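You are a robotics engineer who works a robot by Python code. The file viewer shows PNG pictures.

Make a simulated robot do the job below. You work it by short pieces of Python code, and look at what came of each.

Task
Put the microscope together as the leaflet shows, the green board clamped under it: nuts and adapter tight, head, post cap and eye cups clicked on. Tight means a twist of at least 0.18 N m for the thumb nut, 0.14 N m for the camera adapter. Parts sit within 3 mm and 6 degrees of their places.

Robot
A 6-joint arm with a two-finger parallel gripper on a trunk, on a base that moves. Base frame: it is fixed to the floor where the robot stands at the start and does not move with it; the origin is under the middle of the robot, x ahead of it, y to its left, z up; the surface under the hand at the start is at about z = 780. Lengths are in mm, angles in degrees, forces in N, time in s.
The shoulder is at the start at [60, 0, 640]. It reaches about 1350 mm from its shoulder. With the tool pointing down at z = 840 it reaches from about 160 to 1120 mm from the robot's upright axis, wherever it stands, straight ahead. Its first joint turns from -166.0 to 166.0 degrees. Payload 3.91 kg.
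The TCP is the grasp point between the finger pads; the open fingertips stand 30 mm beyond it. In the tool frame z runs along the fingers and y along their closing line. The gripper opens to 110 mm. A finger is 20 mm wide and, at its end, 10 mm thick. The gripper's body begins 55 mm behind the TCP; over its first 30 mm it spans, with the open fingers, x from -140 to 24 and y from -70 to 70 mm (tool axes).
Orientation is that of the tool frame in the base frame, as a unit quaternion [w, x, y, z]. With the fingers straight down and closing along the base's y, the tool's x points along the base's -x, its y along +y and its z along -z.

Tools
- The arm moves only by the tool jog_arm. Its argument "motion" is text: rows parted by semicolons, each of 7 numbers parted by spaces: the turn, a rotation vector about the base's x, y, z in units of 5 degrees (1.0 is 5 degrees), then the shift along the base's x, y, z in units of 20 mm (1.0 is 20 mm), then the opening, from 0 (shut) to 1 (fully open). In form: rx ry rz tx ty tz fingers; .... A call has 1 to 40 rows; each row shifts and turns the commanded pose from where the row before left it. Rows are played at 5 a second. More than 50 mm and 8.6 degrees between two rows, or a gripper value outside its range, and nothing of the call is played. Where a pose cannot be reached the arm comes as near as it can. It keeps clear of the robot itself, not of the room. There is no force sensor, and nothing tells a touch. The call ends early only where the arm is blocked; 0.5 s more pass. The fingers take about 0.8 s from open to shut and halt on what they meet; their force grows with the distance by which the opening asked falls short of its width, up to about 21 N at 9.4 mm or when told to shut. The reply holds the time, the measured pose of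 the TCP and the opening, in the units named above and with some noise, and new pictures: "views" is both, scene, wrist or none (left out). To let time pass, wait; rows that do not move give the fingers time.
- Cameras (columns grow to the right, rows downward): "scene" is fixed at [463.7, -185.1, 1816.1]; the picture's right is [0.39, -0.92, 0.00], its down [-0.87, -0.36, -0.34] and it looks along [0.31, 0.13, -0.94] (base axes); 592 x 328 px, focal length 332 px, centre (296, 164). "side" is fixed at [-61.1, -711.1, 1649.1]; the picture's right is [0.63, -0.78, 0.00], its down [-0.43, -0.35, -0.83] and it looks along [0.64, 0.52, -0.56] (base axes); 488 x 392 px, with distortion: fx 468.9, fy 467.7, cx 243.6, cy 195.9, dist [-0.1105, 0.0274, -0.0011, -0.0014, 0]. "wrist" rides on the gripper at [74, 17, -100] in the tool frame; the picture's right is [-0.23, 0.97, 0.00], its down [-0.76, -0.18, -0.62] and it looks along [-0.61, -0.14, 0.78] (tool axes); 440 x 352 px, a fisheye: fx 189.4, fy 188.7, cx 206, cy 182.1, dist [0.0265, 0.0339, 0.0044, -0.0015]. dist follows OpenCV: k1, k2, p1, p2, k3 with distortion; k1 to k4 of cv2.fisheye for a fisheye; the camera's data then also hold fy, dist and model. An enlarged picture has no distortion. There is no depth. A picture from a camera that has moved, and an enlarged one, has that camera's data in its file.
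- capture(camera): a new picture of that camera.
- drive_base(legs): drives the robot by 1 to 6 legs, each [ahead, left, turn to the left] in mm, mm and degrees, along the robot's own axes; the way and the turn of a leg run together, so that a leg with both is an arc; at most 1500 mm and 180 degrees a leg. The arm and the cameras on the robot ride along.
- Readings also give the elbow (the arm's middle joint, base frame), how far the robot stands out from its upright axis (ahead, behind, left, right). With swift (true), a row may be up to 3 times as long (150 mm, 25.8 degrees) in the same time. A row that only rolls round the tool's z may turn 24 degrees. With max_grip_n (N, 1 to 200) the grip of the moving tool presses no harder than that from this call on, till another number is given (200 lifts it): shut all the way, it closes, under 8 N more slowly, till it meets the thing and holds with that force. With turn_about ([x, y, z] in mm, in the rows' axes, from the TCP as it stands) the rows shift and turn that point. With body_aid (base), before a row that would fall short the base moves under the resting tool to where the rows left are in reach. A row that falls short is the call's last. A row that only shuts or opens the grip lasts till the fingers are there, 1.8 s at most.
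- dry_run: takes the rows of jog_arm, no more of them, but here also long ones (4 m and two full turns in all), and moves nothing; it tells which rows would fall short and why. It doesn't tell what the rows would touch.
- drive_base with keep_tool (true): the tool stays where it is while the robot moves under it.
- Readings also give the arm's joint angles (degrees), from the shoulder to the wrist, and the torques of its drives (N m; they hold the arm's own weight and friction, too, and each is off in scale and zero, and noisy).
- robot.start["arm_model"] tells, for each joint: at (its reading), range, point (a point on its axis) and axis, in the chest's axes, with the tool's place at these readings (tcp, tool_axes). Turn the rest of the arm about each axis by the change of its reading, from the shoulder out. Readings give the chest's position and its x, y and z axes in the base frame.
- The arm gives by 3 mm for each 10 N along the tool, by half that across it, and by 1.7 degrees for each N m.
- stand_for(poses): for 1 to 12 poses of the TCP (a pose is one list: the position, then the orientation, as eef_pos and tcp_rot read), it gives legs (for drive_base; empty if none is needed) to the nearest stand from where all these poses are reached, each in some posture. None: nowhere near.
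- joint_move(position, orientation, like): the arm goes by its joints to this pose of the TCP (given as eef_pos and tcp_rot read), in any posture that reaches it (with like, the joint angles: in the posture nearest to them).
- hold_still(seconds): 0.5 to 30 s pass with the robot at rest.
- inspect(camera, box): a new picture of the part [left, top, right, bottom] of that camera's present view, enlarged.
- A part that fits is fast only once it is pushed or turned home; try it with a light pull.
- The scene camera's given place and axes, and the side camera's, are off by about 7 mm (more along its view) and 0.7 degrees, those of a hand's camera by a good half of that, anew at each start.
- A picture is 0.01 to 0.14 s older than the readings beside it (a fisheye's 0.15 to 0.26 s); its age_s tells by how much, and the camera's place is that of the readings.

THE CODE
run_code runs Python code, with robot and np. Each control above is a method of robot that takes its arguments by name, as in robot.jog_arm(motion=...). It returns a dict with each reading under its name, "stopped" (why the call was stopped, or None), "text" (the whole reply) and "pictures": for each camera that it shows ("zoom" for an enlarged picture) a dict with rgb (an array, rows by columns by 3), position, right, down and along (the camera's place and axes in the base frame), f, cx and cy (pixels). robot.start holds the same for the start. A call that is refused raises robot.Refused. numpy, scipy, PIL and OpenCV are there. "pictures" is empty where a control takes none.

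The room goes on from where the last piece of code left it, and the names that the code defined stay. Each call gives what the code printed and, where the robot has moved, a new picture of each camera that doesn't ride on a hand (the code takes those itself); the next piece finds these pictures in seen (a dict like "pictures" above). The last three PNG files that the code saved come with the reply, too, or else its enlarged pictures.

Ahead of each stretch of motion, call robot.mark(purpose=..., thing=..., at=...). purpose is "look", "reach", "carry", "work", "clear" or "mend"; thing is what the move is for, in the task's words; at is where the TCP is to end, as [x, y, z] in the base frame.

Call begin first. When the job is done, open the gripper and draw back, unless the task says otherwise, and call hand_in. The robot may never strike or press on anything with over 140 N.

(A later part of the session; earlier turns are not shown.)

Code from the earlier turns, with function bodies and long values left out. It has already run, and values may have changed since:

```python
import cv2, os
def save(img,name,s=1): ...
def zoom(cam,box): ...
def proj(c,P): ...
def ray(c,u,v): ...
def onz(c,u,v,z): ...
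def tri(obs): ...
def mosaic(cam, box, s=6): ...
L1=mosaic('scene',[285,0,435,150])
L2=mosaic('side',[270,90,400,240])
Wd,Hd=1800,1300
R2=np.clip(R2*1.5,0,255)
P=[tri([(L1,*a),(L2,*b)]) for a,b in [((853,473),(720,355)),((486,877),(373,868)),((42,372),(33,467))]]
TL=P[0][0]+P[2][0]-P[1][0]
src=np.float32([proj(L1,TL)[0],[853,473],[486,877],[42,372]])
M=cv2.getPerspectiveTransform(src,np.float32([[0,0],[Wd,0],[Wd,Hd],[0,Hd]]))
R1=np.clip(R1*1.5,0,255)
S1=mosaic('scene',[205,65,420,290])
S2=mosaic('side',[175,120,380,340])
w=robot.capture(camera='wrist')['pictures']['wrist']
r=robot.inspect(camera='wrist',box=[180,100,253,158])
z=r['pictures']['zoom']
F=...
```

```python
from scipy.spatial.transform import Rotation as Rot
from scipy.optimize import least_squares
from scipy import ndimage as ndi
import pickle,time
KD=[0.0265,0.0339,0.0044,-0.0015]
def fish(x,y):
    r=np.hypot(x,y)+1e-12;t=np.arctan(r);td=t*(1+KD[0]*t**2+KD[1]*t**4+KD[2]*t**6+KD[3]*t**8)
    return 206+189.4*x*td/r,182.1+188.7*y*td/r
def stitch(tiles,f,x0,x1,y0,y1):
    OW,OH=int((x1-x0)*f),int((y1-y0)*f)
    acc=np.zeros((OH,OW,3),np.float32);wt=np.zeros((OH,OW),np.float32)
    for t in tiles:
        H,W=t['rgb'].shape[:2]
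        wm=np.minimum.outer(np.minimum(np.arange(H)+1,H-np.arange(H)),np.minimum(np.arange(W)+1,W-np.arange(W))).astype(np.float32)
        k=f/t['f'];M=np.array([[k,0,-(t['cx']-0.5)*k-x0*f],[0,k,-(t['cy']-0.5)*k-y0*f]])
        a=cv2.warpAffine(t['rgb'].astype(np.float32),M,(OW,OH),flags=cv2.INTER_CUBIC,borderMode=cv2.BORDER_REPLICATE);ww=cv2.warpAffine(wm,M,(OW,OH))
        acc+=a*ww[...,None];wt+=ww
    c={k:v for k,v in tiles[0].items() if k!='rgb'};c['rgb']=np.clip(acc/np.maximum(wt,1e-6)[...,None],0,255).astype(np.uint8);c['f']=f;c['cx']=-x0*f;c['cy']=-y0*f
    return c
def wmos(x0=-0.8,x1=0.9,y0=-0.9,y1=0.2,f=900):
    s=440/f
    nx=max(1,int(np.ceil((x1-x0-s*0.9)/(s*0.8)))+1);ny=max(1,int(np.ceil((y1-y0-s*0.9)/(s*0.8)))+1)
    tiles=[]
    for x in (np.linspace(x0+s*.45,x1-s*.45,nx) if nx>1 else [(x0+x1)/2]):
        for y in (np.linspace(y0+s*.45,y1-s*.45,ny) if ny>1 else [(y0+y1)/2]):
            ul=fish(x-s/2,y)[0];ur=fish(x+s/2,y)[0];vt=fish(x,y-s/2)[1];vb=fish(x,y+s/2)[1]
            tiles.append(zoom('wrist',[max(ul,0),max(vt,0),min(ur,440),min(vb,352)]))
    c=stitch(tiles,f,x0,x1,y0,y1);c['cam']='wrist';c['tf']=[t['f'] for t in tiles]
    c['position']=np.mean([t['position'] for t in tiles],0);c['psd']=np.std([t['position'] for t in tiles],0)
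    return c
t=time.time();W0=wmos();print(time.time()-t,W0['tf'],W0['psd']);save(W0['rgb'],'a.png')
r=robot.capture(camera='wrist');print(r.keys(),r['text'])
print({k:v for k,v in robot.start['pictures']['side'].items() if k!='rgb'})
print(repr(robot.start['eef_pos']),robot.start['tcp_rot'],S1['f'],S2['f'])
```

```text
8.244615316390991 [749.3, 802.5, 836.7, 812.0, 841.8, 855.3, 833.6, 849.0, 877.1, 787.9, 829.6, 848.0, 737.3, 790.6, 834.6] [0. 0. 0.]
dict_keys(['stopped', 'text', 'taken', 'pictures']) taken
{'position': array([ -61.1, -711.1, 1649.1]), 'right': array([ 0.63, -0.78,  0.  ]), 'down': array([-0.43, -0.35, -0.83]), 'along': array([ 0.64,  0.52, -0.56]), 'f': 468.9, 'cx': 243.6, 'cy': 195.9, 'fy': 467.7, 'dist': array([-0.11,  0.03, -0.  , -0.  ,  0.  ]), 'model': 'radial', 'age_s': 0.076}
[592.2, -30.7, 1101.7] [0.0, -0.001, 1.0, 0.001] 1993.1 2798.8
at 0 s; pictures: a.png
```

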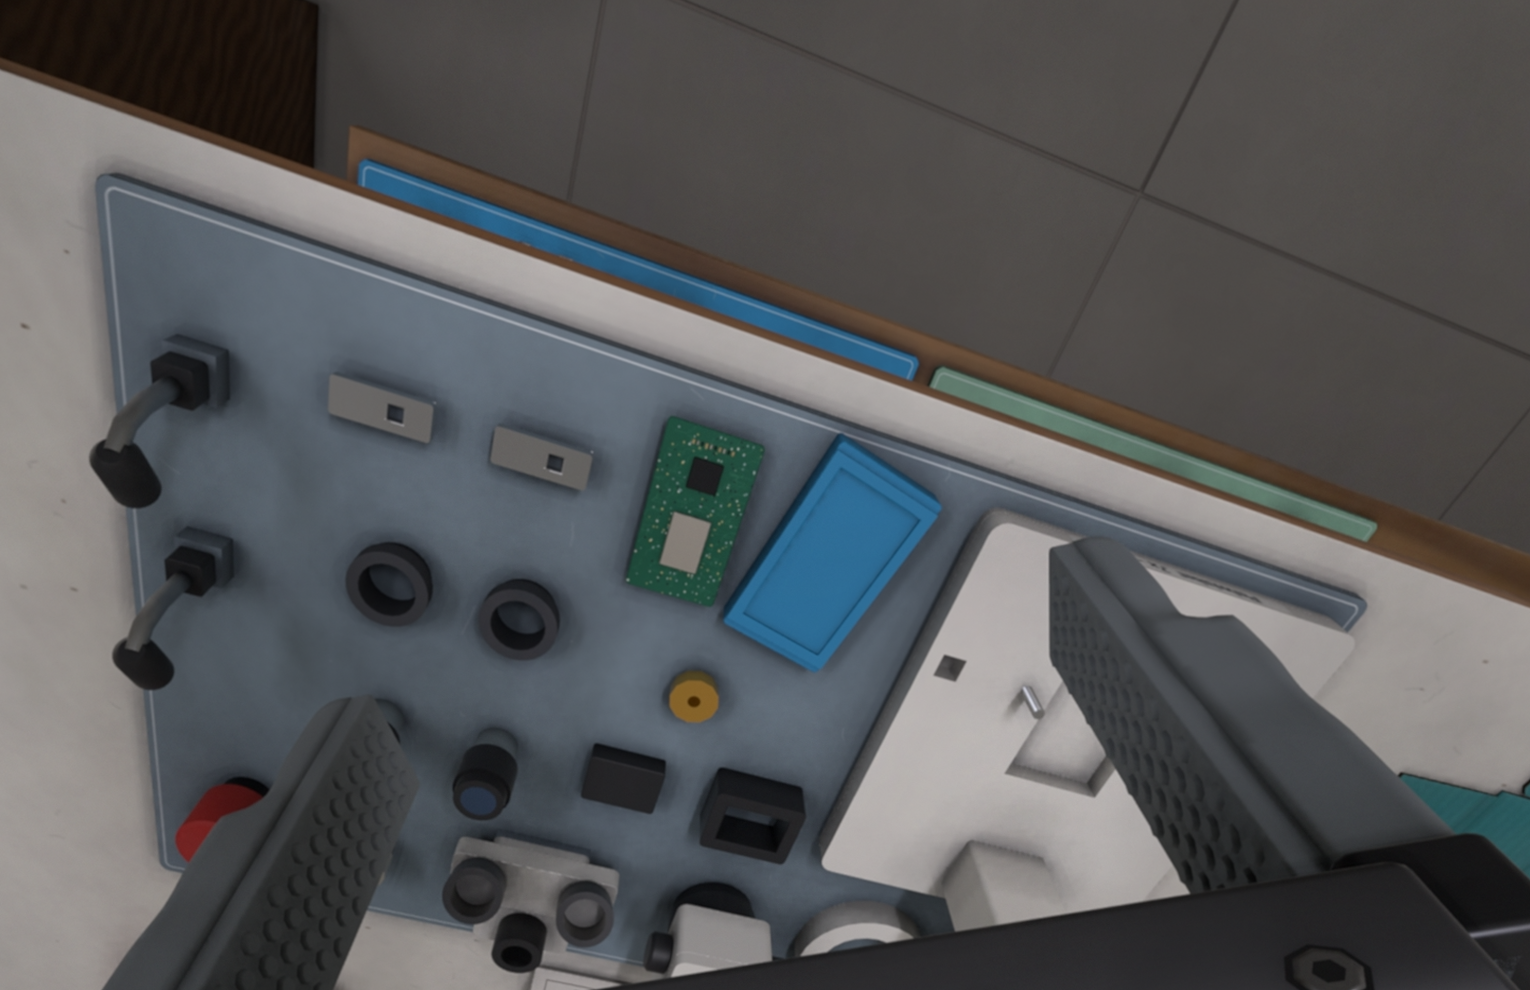

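```python
lib=r'''
def fmos(cam,P=None,half=None,box=None,s=6):
    # pinhole mosaic of a fixed camera round world point P (half: mm) or over box
    W,H=(592,328) if cam=='scene' else (488,392)
    c0=robot.start['pictures'][cam];f=1992. if cam=='scene' else 2790.
    def topx(x,y):
        if cam=='scene': return 296+332.2*x,164+332.2*y
        r2=x*x+y*y;k=1-0.1105*r2+0.0274*r2*r2
        return 243.6+468.9*(x*k+2*-0.0011*x*y-0.0014*(r2+2*x*x)),195.9+467.7*(y*k-0.0011*(r2+2*y*y)+2*-0.0014*x*y)
    if box is None:
        C,R=pose(dict(c0,cam=cam));q=R.T@(np.asarray(P,float)-C);h=np.broadcast_to(half,2)/q[2]
        box=[q[0]/q[2]-h[0],q[0]/q[2]+h[0],q[1]/q[2]-h[1],q[1]/q[2]+h[1]]
    x0,x1,y0,y1=box;sx,sy=W/f,H/f
    def cen(a,b,s):
        n=max(1,int(np.ceil((b-a-s*0.94)/(s*0.88)))+1)
        return np.linspace(a+s*.47,b-s*.47,n) if n>1 else [(a+b)/2]
    tiles=[]
    for x in cen(x0,x1,sx):
        for y in cen(y0,y1,sy):
            ul=topx(x-sx/2,y)[0];ur=topx(x+sx/2,y)[0];vt=topx(x,y-sy/2)[1];vb=topx(x,y+sy/2)[1]
            tiles.append(zoom(cam,[max(ul,0),max(vt,0),min(ur,W),min(vb,H)]))
    c=stitch(tiles,f,x0,x1,y0,y1);c['cam']=cam;return c
PAR={}
for n in ['scene','side','wrist']:
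    for k in range(6): PAR[f'{n}{k}']=0.
def pose(c,P=None):
    P=PAR if P is None else P
    if '_R' not in c:
        R=np.stack([c['right'],c['down'],c['along']],1);u,s,vt=np.linalg.svd(R);c['_R']=u@vt
    R=c['_R'];n=c['cam'];d=np.array([P[f'{n}{k}'] for k in range(6)])
    C=c['position']+R@d[:3];R=R@cv2.Rodrigues(np.radians(d[3:]))[0]
    if 'id' in c and c['id']+'_0' in P:
        e=np.array([P[f"{c['id']}_{k}"] for k in range(6)]);C=C+e[:3];R=cv2.Rodrigues(np.radians(e[3:]))[0]@R
    return C,R
def proj(c,X,P=None):
    C,R=pose(c,P);q=(np.atleast_2d(np.asarray(X,float))-C)@R
    return np.stack([c['cx']+c['f']*q[:,0]/q[:,2],c['cy']+c['f']*q[:,1]/q[:,2]],-1)
def ray(c,u,v):
    C,R=pose(c);d=R@np.array([(u-c['cx'])/c['f'],(v-c['cy'])/c['f'],1]);return C,d/np.linalg.norm(d)
def onz(c,u,v,z):
    C,d=ray(c,u,v);return C+d*(z-C[2])/d[2]
def tri(obs):
    A=np.zeros((3,3));b=np.zeros(3);rs=[ray(*o) for o in obs]
    for C,d in rs:
        M=np.eye(3)-np.outer(d,d);A+=M;b+=M@C
    X=np.linalg.solve(A,b)
    return X,[round(float(np.linalg.norm(np.cross(X-C,d))),2) for C,d in rs]
def adj(img,g=0.7,gain=1.25): return np.clip(255*gain*(np.asarray(img)/255.)**g,0,255).astype(np.uint8)
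'''
exec(lib)
def asmos(S,cam):
    S=dict(S);S['cam']=cam;S['cx']-=0.5;S['cy']-=0.5;return S
S1=asmos(S1,'scene');S2=asmos(S2,'side');W0['id']='W0'
G={'nut1':((568,674),(452,720),(693,701)),'ep1':((788,718),(669,748),(479,799)),'cl1':((524,922),(322,898),(555,463)),'cl2':((605,1030),(375,1001),(395,413)),
'cup1':((648,831),(493,851),(518,622)),'cup2':((725,929),(547,942),(387,587)),'port':((908,541),(852,651),(517,952)),'pcbFR':((548,803),(389,823),(625,584)),'pcbFL':((501,741),(360,767),(714,607)),
'pcbNR':((428,894),(226,866),(670,416)),'sockR':(None,(258,603),(950,667)),'pockFL':((309,365),(282,465),(1091,796)),'pockFR':(None,(315,520),(1006,770)),'matNR':((673,1283),(366,1257),(108,187)),
'nut2':((1141,824),(1067,956),None),'ep2':((865,814),(730,834),None),'postB':((455,135),(449,109),None),'postD':((371,104),(382,88),None),'sockL':((175,338),(161,427),None)}
VS=[S1,S2,W0]
names=list(G);X0=np.array([tri([(c,*o) for c,o in zip(VS,G[n]) if o])[0] for n in names])
cp=[f'{n}{k}' for n in ['scene','side','wrist'] for k in range(6)]
sig=np.array([4,4,7,.45,.45,.45]*2+[2.3,2.3,2.3,.25,.25,.25])
def res(x):
    P=dict(PAR);P.update(zip(cp,x[:18]));X=x[18:].reshape(-1,3);r=[x[:18]/sig]
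    for n,p in zip(names,X):
        for c,o in zip(VS,G[n]):
            if o: r.append((proj(c,p,P)[0]-o)/1.2)
    return np.concatenate(r)
s=least_squares(res,np.r_[np.zeros(18),X0.ravel()],loss='soft_l1');PAR.update(zip(cp,s.x[:18]));print(s.x[:18].reshape(3,6))
for n in names: print(n,*tri([(c,*o) for c,o in zip(VS,G[n]) if o]))
```

```text
[[-0.71  1.87  2.83 -0.35  0.37 -0.04]
 [ 2.76 -0.9  -1.53 -0.14  0.26  0.21]
 [ 0.52 -0.02 -0.17 -0.08  0.11  0.1 ]]
nut1 [755.7  -82.46 802.14] [0.23, 0.15, 0.3]
ep1 [ 766.6  -197.67  837.82] [0.25, 0.18, 0.08]
cl1 [ 625.66 -111.73  799.72] [0.15, 0.14, 0.29]
cl2 [ 590.9  -170.26  800.51] [0.27, 0.07, 0.22]
cup1 [ 692.99 -153.75  803.26] [1.03, 0.85, 0.59]
cup2 [ 661.15 -207.66  803.78] [0.4, 0.52, 0.12]
port [ 882.83 -222.64  834.06] [0.08, 0.06, 0.08]
pcbFR [688.76 -99.08 793.48] [0.41, 0.89, 1.03]
pcbFL [711.64 -61.8  790.99] [1.17, 0.22, 1.1]
pcbNR [620.83 -59.12 791.69] [0.77, 0.29, 0.54]
sockR [765.12  48.38 804.27] [0.08, 0.08]
pockFL [865.62 119.36 804.4 ] [0.14, 0.11, 0.19]
pockFR [838.45  73.76 802.86] [0.61, 0.61]
matNR [ 493.2  -245.86  786.38] [0.13, 0.15, 0.03]
nut2 [ 794.58 -386.45  802.83] [0.25, 0.25]
ep2 [ 734.88 -250.78  838.18] [0.15, 0.15]
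postB [ 907.88   40.16 1025.7 ] [0.05, 0.05]
postD [ 909.19   83.13 1023.2 ] [0.31, 0.31]
sockL [851.91 195.59 804.47] [0.2, 0.2]
at 0 s; pictures: none, as the robot has not moved
```

```python
lib2=r'''
from PIL import ImageDraw
def Rz(a): return Rot.from_euler('z',a,degrees=True).as_matrix()
def Ry(a): return Rot.from_euler('y',a,degrees=True).as_matrix()
def Rx(a): return Rot.from_euler('x',a,degrees=True).as_matrix()
def crop(c,X,half,size=700,prims=(),pts=(),meas=None,g=0.7):
    # enlarged crop round world point X (half in mm); labels are source pixels
    C,R=pose(c);q=(np.asarray(X,float)-C)@R;u,v=proj(c,X)[0];h=half*c['f']/q[2];k=size/(2*h)
    M=np.array([[k,0,size/2-u*k],[0,k,size/2-v*k]])
    im=adj(cv2.warpAffine(c['rgb'],M,(size,size),flags=cv2.INTER_CUBIC),g).copy()
    T=lambda p:np.atleast_2d(p)*k+M[:,2]
    for n in prims:
        pp=PRIM[n](PAR)[0] if isinstance(n,str) else n
        for p in T(proj(c,pp)):
            if np.all(np.abs(p)<1e4): cv2.circle(im,(int(p[0]*16),int(p[1]*16)),14,(255,0,0),-1,cv2.LINE_AA,4)
    for p in pts:
        p=T(proj(c,p))[0];cv2.drawMarker(im,(int(round(p[0])),int(round(p[1]))),(255,0,255),cv2.MARKER_CROSS,14,1)
    if meas:
        for o in OBS.values():
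            if o['c'] is c and o['p'] in prims:
                for p in T(o['uv']): cv2.circle(im,(int(p[0]*16),int(p[1]*16)),14,(0,255,0),-1,cv2.LINE_AA,4)
    st=[s for s in (10,20,50,100,200) if s*k>55][0]
    for a in range(int((u-h)//st+1)*st,int(u+h),st):
        x=int(round(a*k+M[0,2]));cv2.line(im,(x,0),(x,8),(255,255,0),1);cv2.putText(im,str(a),(x-14,20),0,0.4,(255,255,0),1,cv2.LINE_AA)
    for a in range(int((v-h)//st+1)*st,int(v+h),st):
        y=int(round(a*k+M[1,2]));cv2.line(im,(0,y),(8,y),(255,255,0),1);cv2.putText(im,str(a),(10,y+4),0,0.4,(255,255,0),1,cv2.LINE_AA)
    return im
def show(ims,name='a.png',cols=3):
    H=max(i.shape[0] for i in ims);W=max(i.shape[1] for i in ims);cols=min(cols,len(ims));rows=(len(ims)+cols-1)//cols
    o=np.zeros((rows*H,cols*W,3),np.uint8)
    for n,i in enumerate(ims): o[n//cols*H:n//cols*H+i.shape[0],n%cols*W:n%cols*W+i.shape[1]]=i
    save(o,name)
def plane(c,O,ex,ey,half,size=700,grid=10,g=0.7):
    # rectified view of a plane: picture right = ex, picture up = ey
    s=(np.arange(size)-size/2)*2*half/size;A,B=np.meshgrid(s,-s)
    X=np.asarray(O,float)+A[...,None]*np.asarray(ex)+B[...,None]*np.asarray(ey);uv=proj(c,X.reshape(-1,3)).reshape(size,size,2).astype(np.float32)
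    im=adj(cv2.remap(c['rgb'],uv[...,0],uv[...,1],cv2.INTER_CUBIC),g).copy()
    if grid:
        k=size/2/half;n=int(half//grid)
        for i in range(-n,n+1):
            x=int(round(size/2+i*grid*k));cv2.putText(im,str(i*grid),(x-8,12),0,0.35,(255,255,0),1,cv2.LINE_AA);cv2.putText(im,str(-i*grid),(2,x+4),0,0.35,(255,255,0),1,cv2.LINE_AA)
            for j in range(-n,n+1):
                y=int(round(size/2+j*grid*k));cv2.drawMarker(im,(x,y),(255,0,255) if i==j==0 else (255,255,0),cv2.MARKER_CROSS,9 if i==j==0 else 3,1)
    return im
def ortho(c,O,yaw,half,**k): return plane(c,O,Rz(yaw)@[0,-1,0],Rz(yaw)@[1,0,0],half,**k)
PRIM={};OBS={}
def val(P,a): return P[a] if isinstance(a,str) else (a(P) if callable(a) else a)
def frame(P,o):
    if callable(o): return o(P)
    R=Rz(P[o+'.a'])
    if o+'.p' in P: R=R@Ry(P[o+'.p'])@Rx(P[o+'.r'])
    return np.array([P[o+'.x'],P[o+'.y'],P[o+'.z']]),R
def obj(o,x,y,z,a=0.,tilt=False,**k):
    PAR.update({o+'.x':float(x),o+'.y':float(y),o+'.z':float(z),o+'.a':float(a)});PAR.update({o+'.'+n:float(v) for n,v in k.items()})
    if tilt: PAR[o+'.p']=0.;PAR[o+'.r']=0.
def W_(o,p): O,R=frame(PAR,o);return O+np.asarray(p,float)@R.T
def rect(name,o,lx,ly,z=0.,x=0.,y=0.,n=(10,10),m=0.8):
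    # sides: 0:+x 1:+y 2:-x 3:-y
    t0=np.linspace(-m,m,n[1]);t1=np.linspace(-m,m,n[0]);side=np.r_[[0]*n[1],[1]*n[0],[2]*n[1],[3]*n[0]]
    U=np.r_[np.ones(n[1]),-t1,-np.ones(n[1]),t1];V=np.r_[t0,np.ones(n[0]),-t0,-np.ones(n[0])];T=np.array([[0,1,0],[-1,0,0],[0,-1,0],[1,0,0.]])[side]
    def f(P):
        O,R=frame(P,o);return O+np.c_[val(P,x)+U*val(P,lx)/2,val(P,y)+V*val(P,ly)/2,np.full(len(U),val(P,z))]@R.T,T@R.T
    f.side=side;PRIM[name]=f
def circ(name,o,d,z=0.,x=0.,y=0.,n=36):
    t=np.arange(n)*2*np.pi/n
    def f(P):
        O,R=frame(P,o);r=val(P,d)/2;return O+np.c_[val(P,x)+r*np.cos(t),val(P,y)+r*np.sin(t),np.full(n,val(P,z))]@R.T,np.c_[-np.sin(t),np.cos(t),0*t]@R.T
    f.side=(np.round(t/(np.pi/2))%4).astype(int);PRIM[name]=f
def line(name,o,a,b,n=10):
    t=np.linspace(0,1,n)[:,None]
    def f(P):
        O,R=frame(P,o);A=np.array([val(P,k) for k in a]);B=np.array([val(P,k) for k in b]);d=(B-A)/np.linalg.norm(B-A)
        return O+(A+t*(B-A))@R.T,np.tile(R@d,(n,1))
    f.side=np.zeros(n,int);PRIM[name]=f
def measure(c,p,srch=4.,sides=None,pol=0,thr=1.5,ridge=False,w=1.,keep=None):
    X,T=PRIM[p](PAR);idx=np.arange(len(X))
    if sides is not None: idx=idx[np.isin(PRIM[p].side,sides)]
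    if keep is not None: idx=idx[keep(X[idx])]
    uv=proj(c,X[idx]);t=proj(c,X[idx]+0.1*T[idx])-uv;t/=np.linalg.norm(t,axis=1)[:,None];nn=np.c_[-t[:,1],t[:,0]]
    if '_g' not in c: c['_g']=(255*(c['rgb']/255.)**0.6).astype(np.float32)
    s=np.arange(-srch-4,srch+4.01,0.25);prof=0
    for a in (-2,-1,0,1,2):
        q=(uv[:,None]+s[None,:,None]*nn[:,None]+a*t[:,None]).astype(np.float32);prof=prof+cv2.remap(c['_g'],q[...,0],q[...,1],cv2.INTER_LINEAR,borderMode=cv2.BORDER_REPLICATE)/5
    if ridge: g=-ndi.gaussian_filter1d(prof.mean(2),5,axis=1,order=2)*16*2
    else:
        g=ndi.gaussian_filter1d(prof,3.5,axis=1,order=1)*4
        g=np.linalg.norm(g,axis=2)/1.73*((np.sign(g.sum(2))==pol) if pol else 1)
    H,W=c['rgb'].shape[:2];I=[];U=[];N=[]
    for k in range(len(idx)):
        if not(3<uv[k,0]<W-4 and 3<uv[k,1]<H-4): continue
        gg=g[k];pk=np.where((gg[1:-1]>gg[:-2])&(gg[1:-1]>=gg[2:])&(np.abs(s[1:-1])<=srch)&(gg[1:-1]>thr))[0]+1
        if not len(pk): continue
        j=pk[np.argmax(gg[pk]*np.exp(-0.5*(s[pk]/srch)**2))];d=0.5*(gg[j-1]-gg[j+1])/(gg[j-1]-2*gg[j]+gg[j+1]-1e-9)
        I.append(idx[k]);U.append(uv[k]+(s[j]+0.25*d)*nn[k]);N.append(nn[k])
    key=(c['name'],p)
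    if I: OBS[key]=dict(c=c,p=p,i=np.array(I),uv=np.array(U),n=np.array(N),w=w)
    else: OBS.pop(key,None)
    return key
def ores(o,P): return np.sum((proj(o['c'],PRIM[o['p']](P)[0][o['i']],P)-o['uv'])*o['n'],1)
PRIOR={}
for n,sg in (('scene',[4,4,7,.45,.45,.45]),('side',[4,4,7,.45,.45,.45]),('wrist',[2.3,2.3,2.3,.25,.25,.25])):
    for k in range(6): PRIOR[f'{n}{k}']=(0.,sg[k])
def solve(free,keys,extra=None,sd=False,loss='cauchy'):
    obs=[OBS[k] for k in keys if k in OBS];x0=np.array([PAR[k] for k in free]);pr=np.array([PRIOR.get(k,(PAR[k],30.)) for k in free])
    def f(x):
        P=dict(PAR);P.update(zip(free,x));r=[ores(o,P)*o['w']/0.7 for o in obs]
        e=np.concatenate(r) if r else np.zeros(0)
        if loss=='cauchy': e=np.sign(e)*np.sqrt(np.log1p(e*e))
        return np.concatenate([e,(x-pr[:,0])/pr[:,1]]+([np.ravel(extra(P))] if extra else []))
    s=least_squares(lambda d:f(x0+d),np.zeros(len(x0)),diff_step=None,max_nfev=40,x_scale='jac');PAR.update(zip(free,map(float,x0+s.x)))
    return dict(zip(free,np.sqrt(np.diag(np.linalg.inv(s.jac.T@s.jac)))))
def fit(free,spec,srch=(6,3,2),extra=None,quiet=False):
    # spec: (view, prim, options)
    if isinstance(free,str): free=free.split()
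    for sr in srch:
        keys=[measure(e[0],e[1],srch=sr,**(e[2] if len(e)>2 else {})) for e in spec];sd=solve(free,keys,extra)
    if not quiet:
        print('  '.join(f'{k}={PAR[k]:.2f}({sd[k]:.2f})' for k in free))
        print('   res',' '.join(f"{k[0]}/{k[1]}:{len(OBS[k]['i'])}:{np.median(np.abs(ores(OBS[k],PAR))):.2f}" for k in keys if k in OBS))
    return keys
def fr(o,s='xyza'): return [f'{o}.{k}' for k in s]
'''
exec(lib2)
S1['name']='S1';S2['name']='S2';W0['name']='W0'
show([ortho(c,[815,105,804],-30.7,130,size=900,grid=20) for c in (S1,S2)],'a.png')
show([ortho(c,[700,-50,800],-30.7,75,size=640) for c in (S1,S2,W0)],'b.png')
show([crop(S2,p,45,600) for p in ([665,-80,792],[610,-140,800],[560,-250,820],[755,-82,800],[690,-5,800],[680,-180,800])],'c.png')
```

```text
at 0 s; pictures: a.png, b.png, c.png
```

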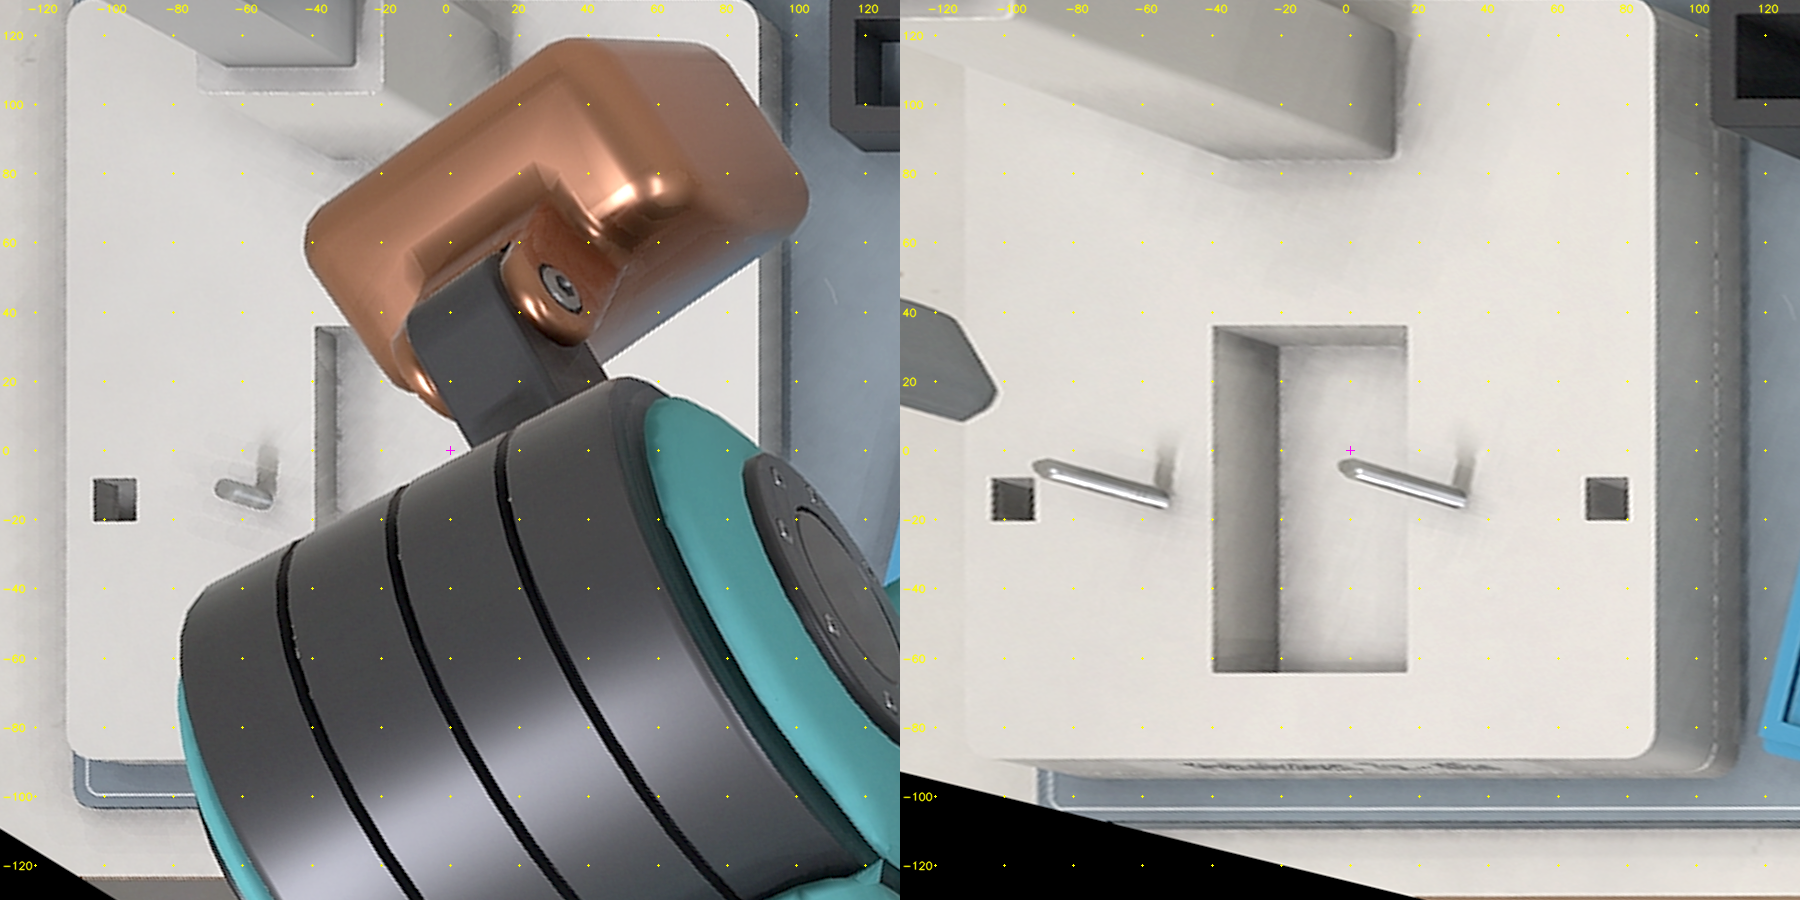

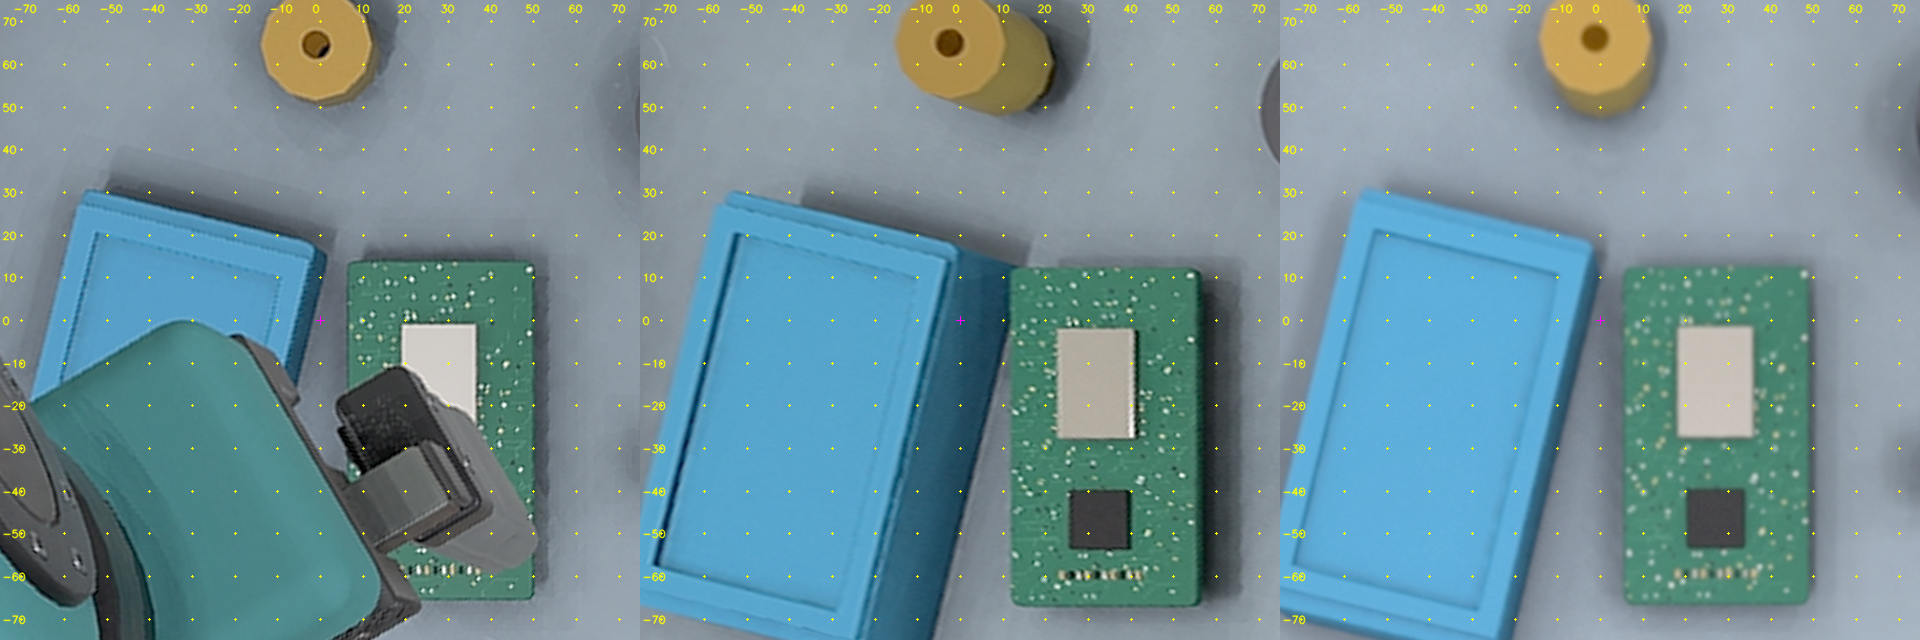

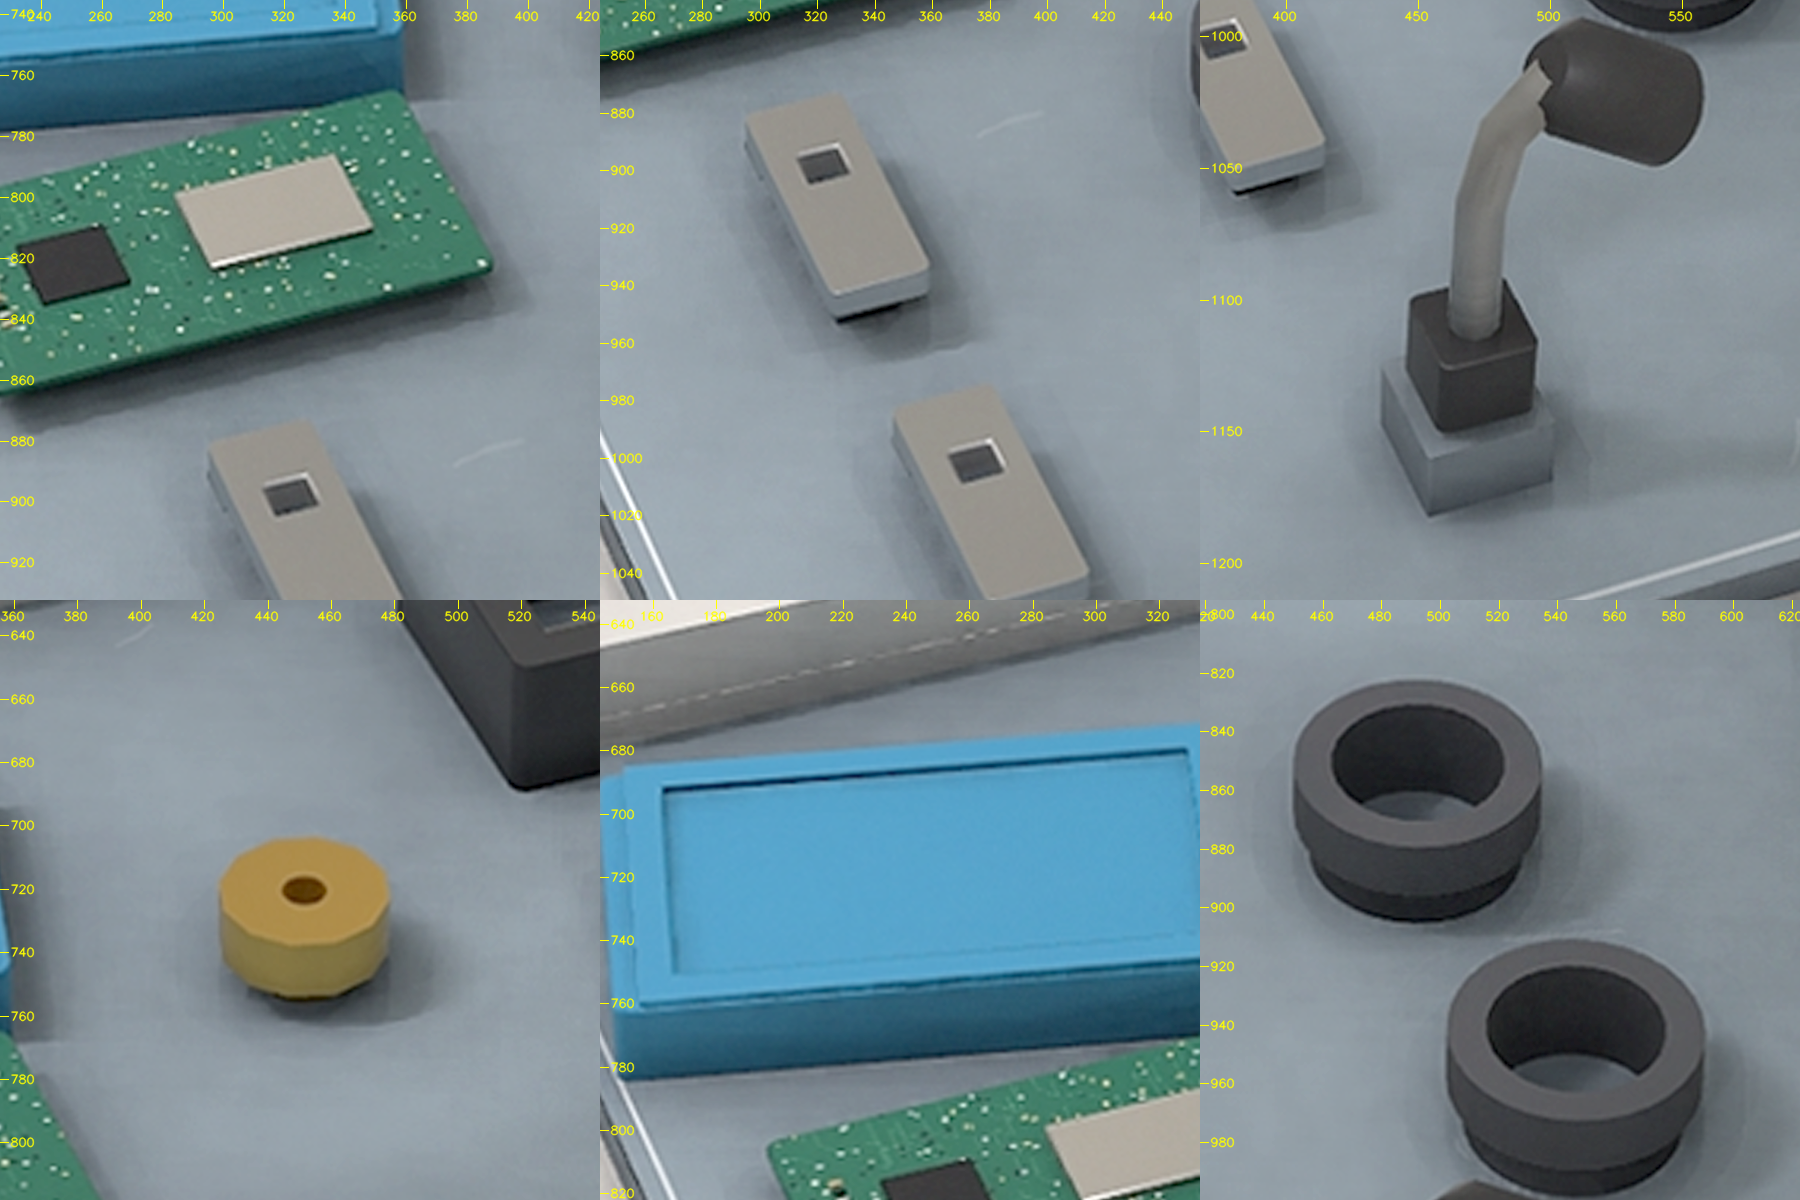

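```python
A0=-30.7
p=np.array([815,105,804.])+Rz(A0)@[-14,12,0]
obj('base',*p,A0,pl=100,pw=56,sv=86,ss=12.4,l=220,w=200,ox=35,ptz=220,ptx=116,pa=24,pb=36)
rect('pocket','base','base.pl','base.pw');rect('sockL','base','base.ss','base.ss',y='base.sv',n=(5,5),m=.6);rect('sockR','base','base.ss','base.ss',y=lambda P:-P['base.sv'],n=(5,5),m=.6)
rect('baseout','base','base.l','base.w',x='base.ox',n=(20,20),m=.9)
pt=np.mean([tri([(S1,*F[k][0]),(S2,*F[k][1])])[0] for k in ('postA','postB','postC','postD')],0);print(Rz(-A0)@(pt-p))
PAR['base.ptx'],_,PAR['base.ptz']=Rz(-A0)@(pt-p)
rect('posttop','base','base.pa','base.pb',x='base.ptx',z='base.ptz',n=(6,8))
q=np.array([700,-50,801.])+Rz(A0)@[-23.5,41.5,0]
obj('tray',*q,A0-13.3,il=81,iw=44.5,l=99,w=55);rect('trayin','tray','tray.il','tray.iw')
q=np.array([700,-50,796.])+Rz(A0)@[-26.3,-28.5,0]
obj('pcb',*q,A0,l=80,w=44,cz=1.5,cl=26,cw=18,cx=12,kx=-20,ks=14,kz=1);rect('pcbout','pcb','pcb.l','pcb.w');rect('can','pcb','pcb.cl','pcb.cw',z='pcb.cz',x='pcb.cx',n=(6,5));rect('chip','pcb','pcb.ks','pcb.ks',z='pcb.kz',x='pcb.kx',n=(5,5))
XG={n:tri([(c,*o) for c,o in zip(VS,G[n]) if o])[0] for n in names}
PAR.update({'cl.l':46,'cl.w':16,'cl.o':7,'cl.h':7,'nut.d':25.5,'nut.h':6.4,'cup.o':40,'cup.i':28})
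for n in ('cl1','cl2'):
    obj(n,*XG[n],A0-90);rect(n+'out',n,'cl.l','cl.w',x='cl.o',n=(8,4),m=.7);rect(n+'hole',n,'cl.h','cl.h',n=(3,3),m=.4)
for n in ('nut1','nut2'):
    obj(n,*XG[n]);circ(n+'hole',n,'nut.h',n=16);circ(n+'out',n,'nut.d')
for n in ('cup1','cup2'):
    obj(n,*XG[n]);circ(n+'in',n,'cup.i');circ(n+'out',n,'cup.o')
PAR['ep.l']=19
for n in ('ep1','ep2'):
    obj(n,*XG[n]);circ(n+'lens',n,'ep.l',n=20)
for k,(a,b) in {'FR':((1215,849),(1163,1017)),'NR':((673,1283),(366,1257)),'FL':((552,86),(610,350)),'NL':((41,412),(14,470))}.items(): print(k,tri([(S1,*a),(S2,*b)]),onz(S1,*a,786))
def allp(c,prims,size=None):
    im=adj(c['rgb']).copy()
    for n in prims:
        for p in proj(c,PRIM[n](PAR)[0]):
            if np.all(np.abs(p)<1e4): cv2.circle(im,(int(p[0]*16),int(p[1]*16)),14,(255,0,0),-1,cv2.LINE_AA,4)
    return im
save(allp(S1,PRIM),'a.png');save(allp(S2,PRIM),'b.png');save(allp(W0,PRIM),'c.png')
```

```text
[116.38  -1.51 220.45]
FR (array([ 802.07, -429.51,  787.5 ]), [0.17, 0.17]) [ 802.45 -429.73  786.  ]
NR (array([ 493.18, -245.86,  786.41]), [0.14, 0.14]) [ 493.29 -245.99  786.  ]
FL (array([1099.46,   69.09,  782.71]), [0.36, 0.36]) [1097.14   68.51  786.  ]
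NL (array([789.4 , 250.55, 785.89]), [1.78, 1.78]) [788.13 251.78 786.  ]
at 0 s; pictures: a.png, b.png, c.png
```

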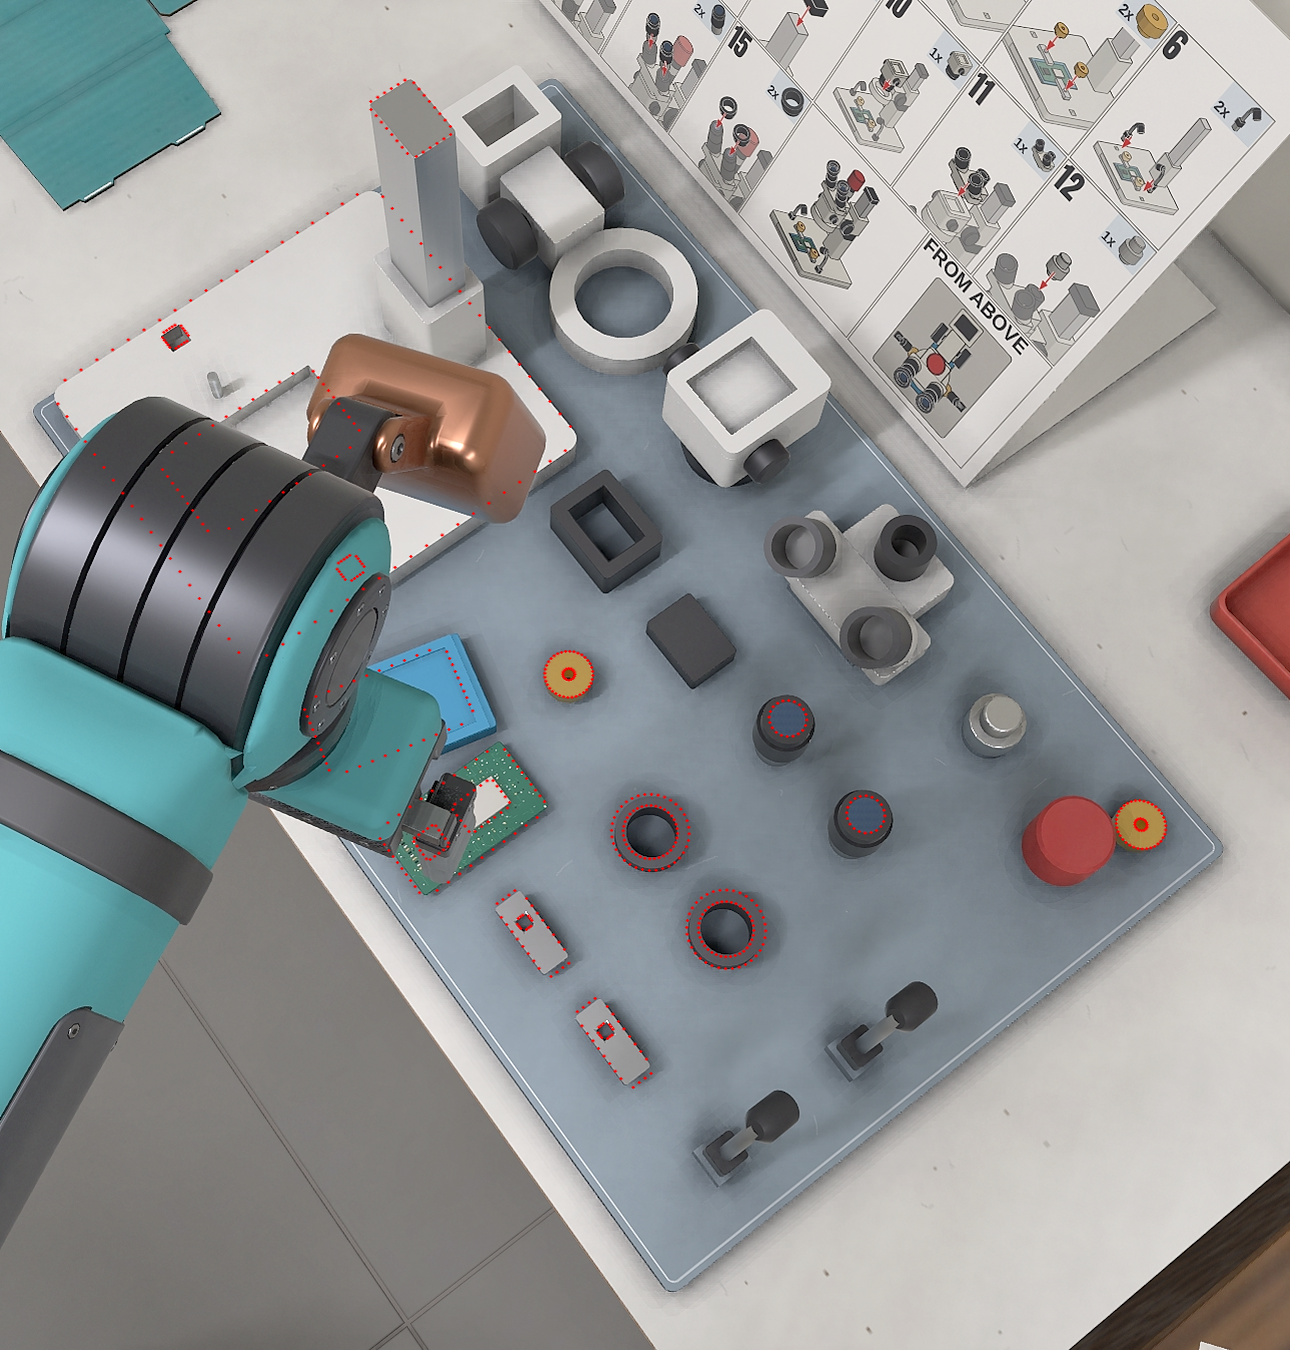

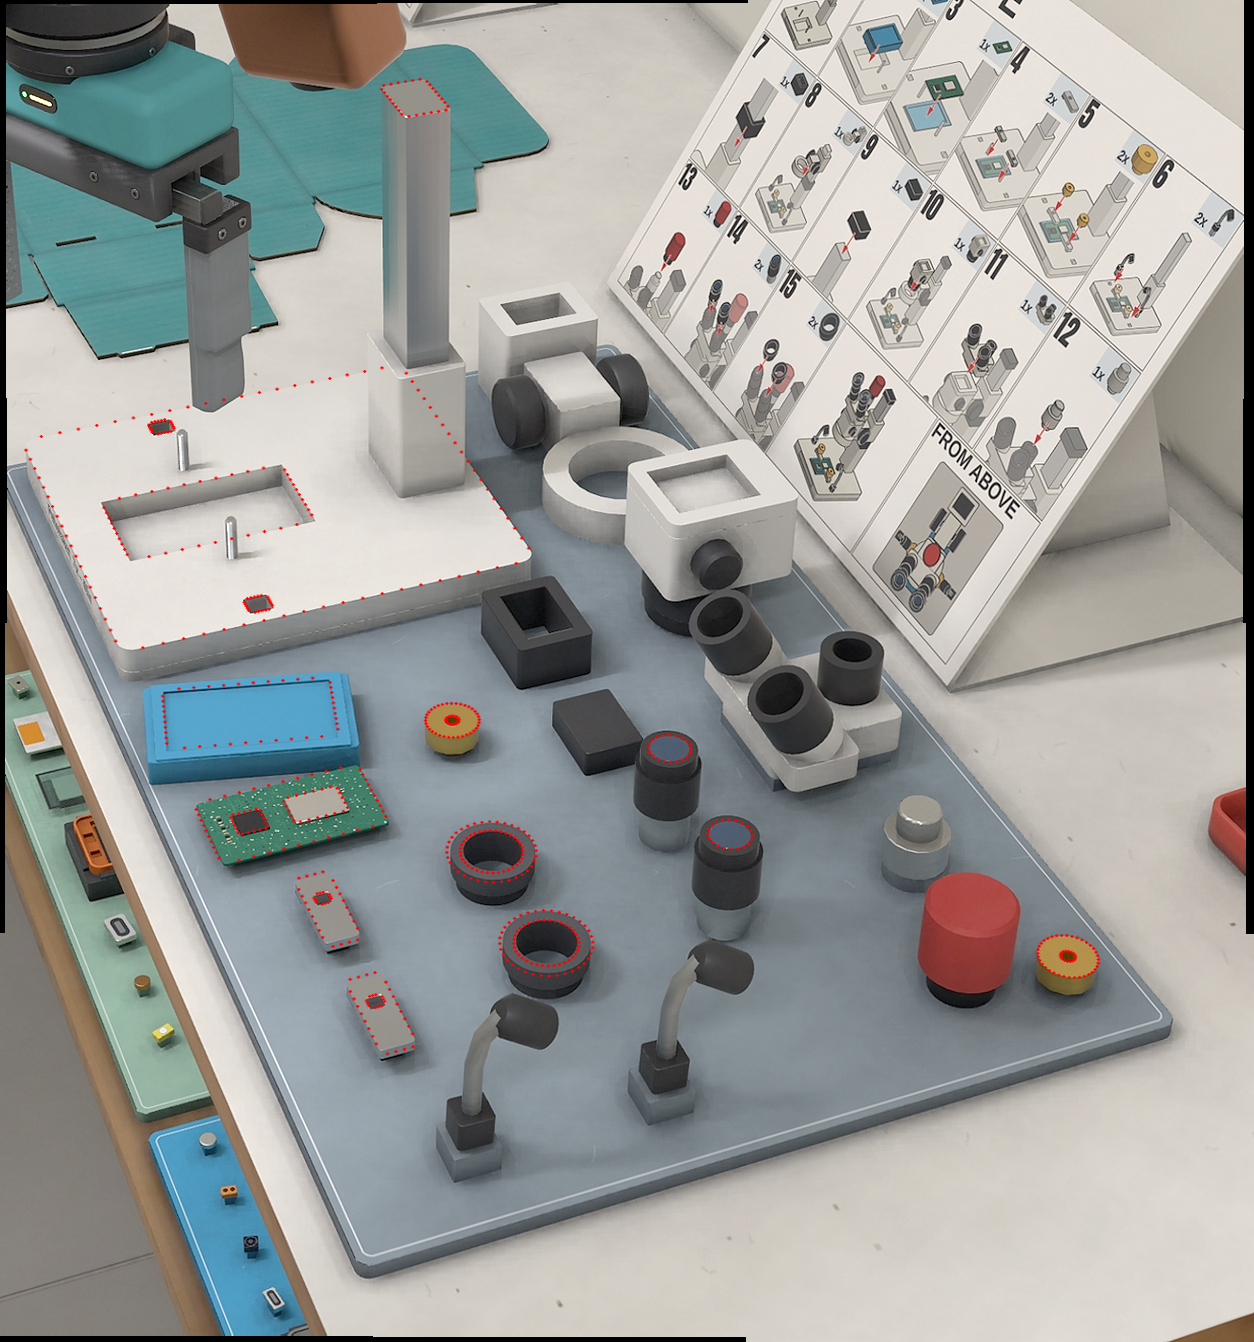

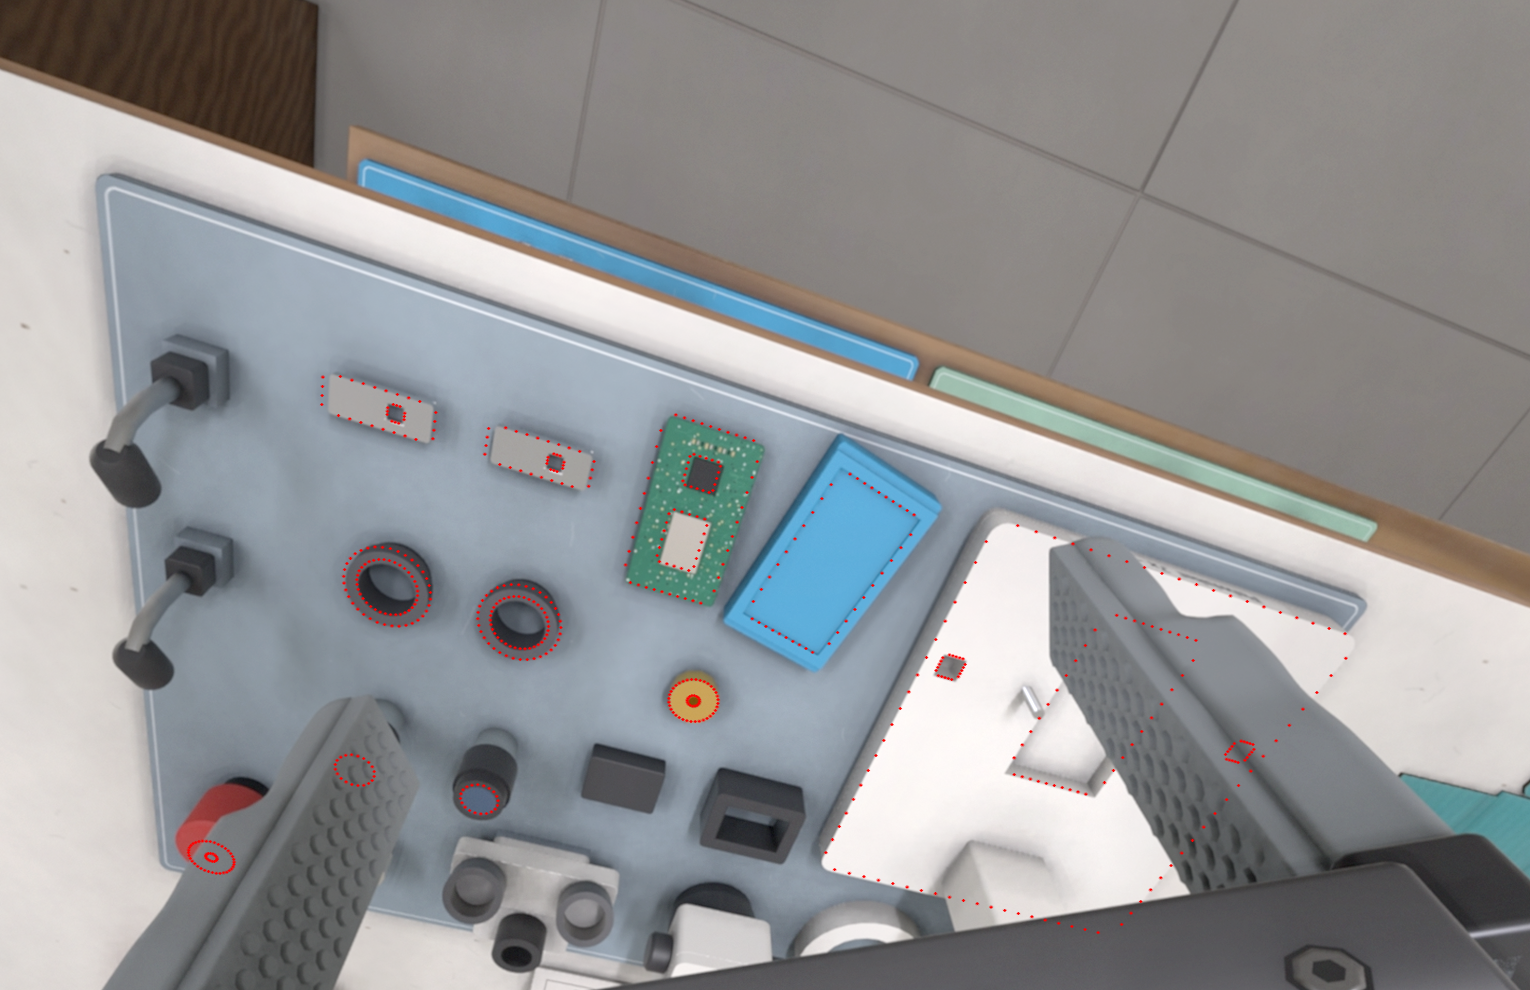

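```python
def vis(c):
    def k(X):
        uv=proj(c,X);ok=np.ones(len(X),bool)
        for poly in c.get('occ',[]): ok&=np.array([cv2.pointPolygonTest(np.float32(poly),(float(u),float(v)),True)<-3 for u,v in uv],bool)
        return ok
    return k
S1['occ']=[[(0,560),(50,460),(150,390),(300,440),(305,390),(345,330),(505,370),(550,440),(520,525),(395,500),(395,660),(450,700),(445,770),(480,780),(470,880),(400,860),(270,810),(0,1250)],[(370,80),(460,80),(490,370),(380,340)],[(440,100),(520,60),(630,170),(840,380),(730,490),(480,270)]]
S2['occ']=[[(365,80),(455,80),(470,490),(365,500)],[(480,290),(570,280),(660,400),(800,490),(800,590),(690,630),(480,440)],[(185,200),(250,200),(250,415),(185,415)]]
W0['occ']=[[(1045,545),(1100,530),(1240,610),(1530,880),(1530,990),(1200,900),(1045,660)],[(100,990),(330,700),(380,690),(420,770),(340,990)],[(680,990),(1400,860),(1530,990)],[(940,880),(970,835),(1050,855),(1070,920),(950,940)]]
obj('mat',795,-88.5,786,A0,l=362,w=582);rect('matline','mat','mat.l','mat.w',n=(24,30),m=.95)
PAR.update({'cl.l':42,'cl.o':5.5,'cup.o':38,'cup.i':26})
def sp(c,p,**k): return (c,p,dict(keep=vis(c),**k))
fit(fr('mat')+['mat.l','mat.w'],[sp(c,'matline',ridge=True,thr=3) for c in VS],srch=(10,6,3))
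SPEC=[sp(c,'matline',ridge=True,thr=3) for c in VS]
for c in VS:
    for p in ['pocket','sockL','sockR','posttop','trayin','can','chip','cl1out','cl2out','cl1hole','cl2hole','nut1hole','nut2hole','cup1in','cup2in','ep1lens','ep2lens']:
        if c is W0 and p=='posttop': continue
        SPEC.append(sp(c,p) if p!='posttop' else (c,p,{}))
SPEC+=[sp(S1,'pcbout',sides=[0,1]),sp(S2,'pcbout',sides=[0,1]),sp(W0,'pcbout',sides=[0,1,3])]
FREE=cp+fr('mat')+['mat.l','mat.w']+fr('base')+'base.pl base.pw base.sv base.ss base.ptz base.ptx base.pa base.pb'.split()+fr('tray')+['tray.il','tray.iw']+fr('pcb')+'pcb.l pcb.w pcb.cz pcb.cl pcb.cw pcb.cx pcb.kx pcb.ks pcb.kz'.split()+fr('cl1')+fr('cl2')+'cl.l cl.w cl.o cl.h nut.h cup.i ep.l'.split()
for n in 'nut1 nut2 cup1 cup2 ep1 ep2'.split(): FREE+=fr(n,'xyz')
t=time.time();keys=fit(FREE,SPEC,srch=(4,2.5));print(time.time()-t)
```

```text
mat.x=796.73(0.07)  mat.y=-86.09(0.06)  mat.z=787.03(0.09)  mat.a=-30.65(0.01)  mat.l=360.86(0.09)  mat.w=585.68(0.13)
   res S1/matline:73:0.22 S2/matline:73:0.22 W0/matline:56:0.39
Traceback (most recent call last):
  File "code10", line 23, in <module>
    t=time.time();keys=fit(FREE,SPEC,srch=(4,2.5));print(time.time()-t)
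                       ~~~^^^^^^^^^^^^^^^^^^^^^^^^
cv2.error: OpenCV(4.12.0) /io/opencv/modules/imgproc/src/imgwarp.cpp:1703: error: (-215:Assertion failed) !_map1.empty() in function 'remap'
at 0 s; pictures: none, as the robot has not moved
```

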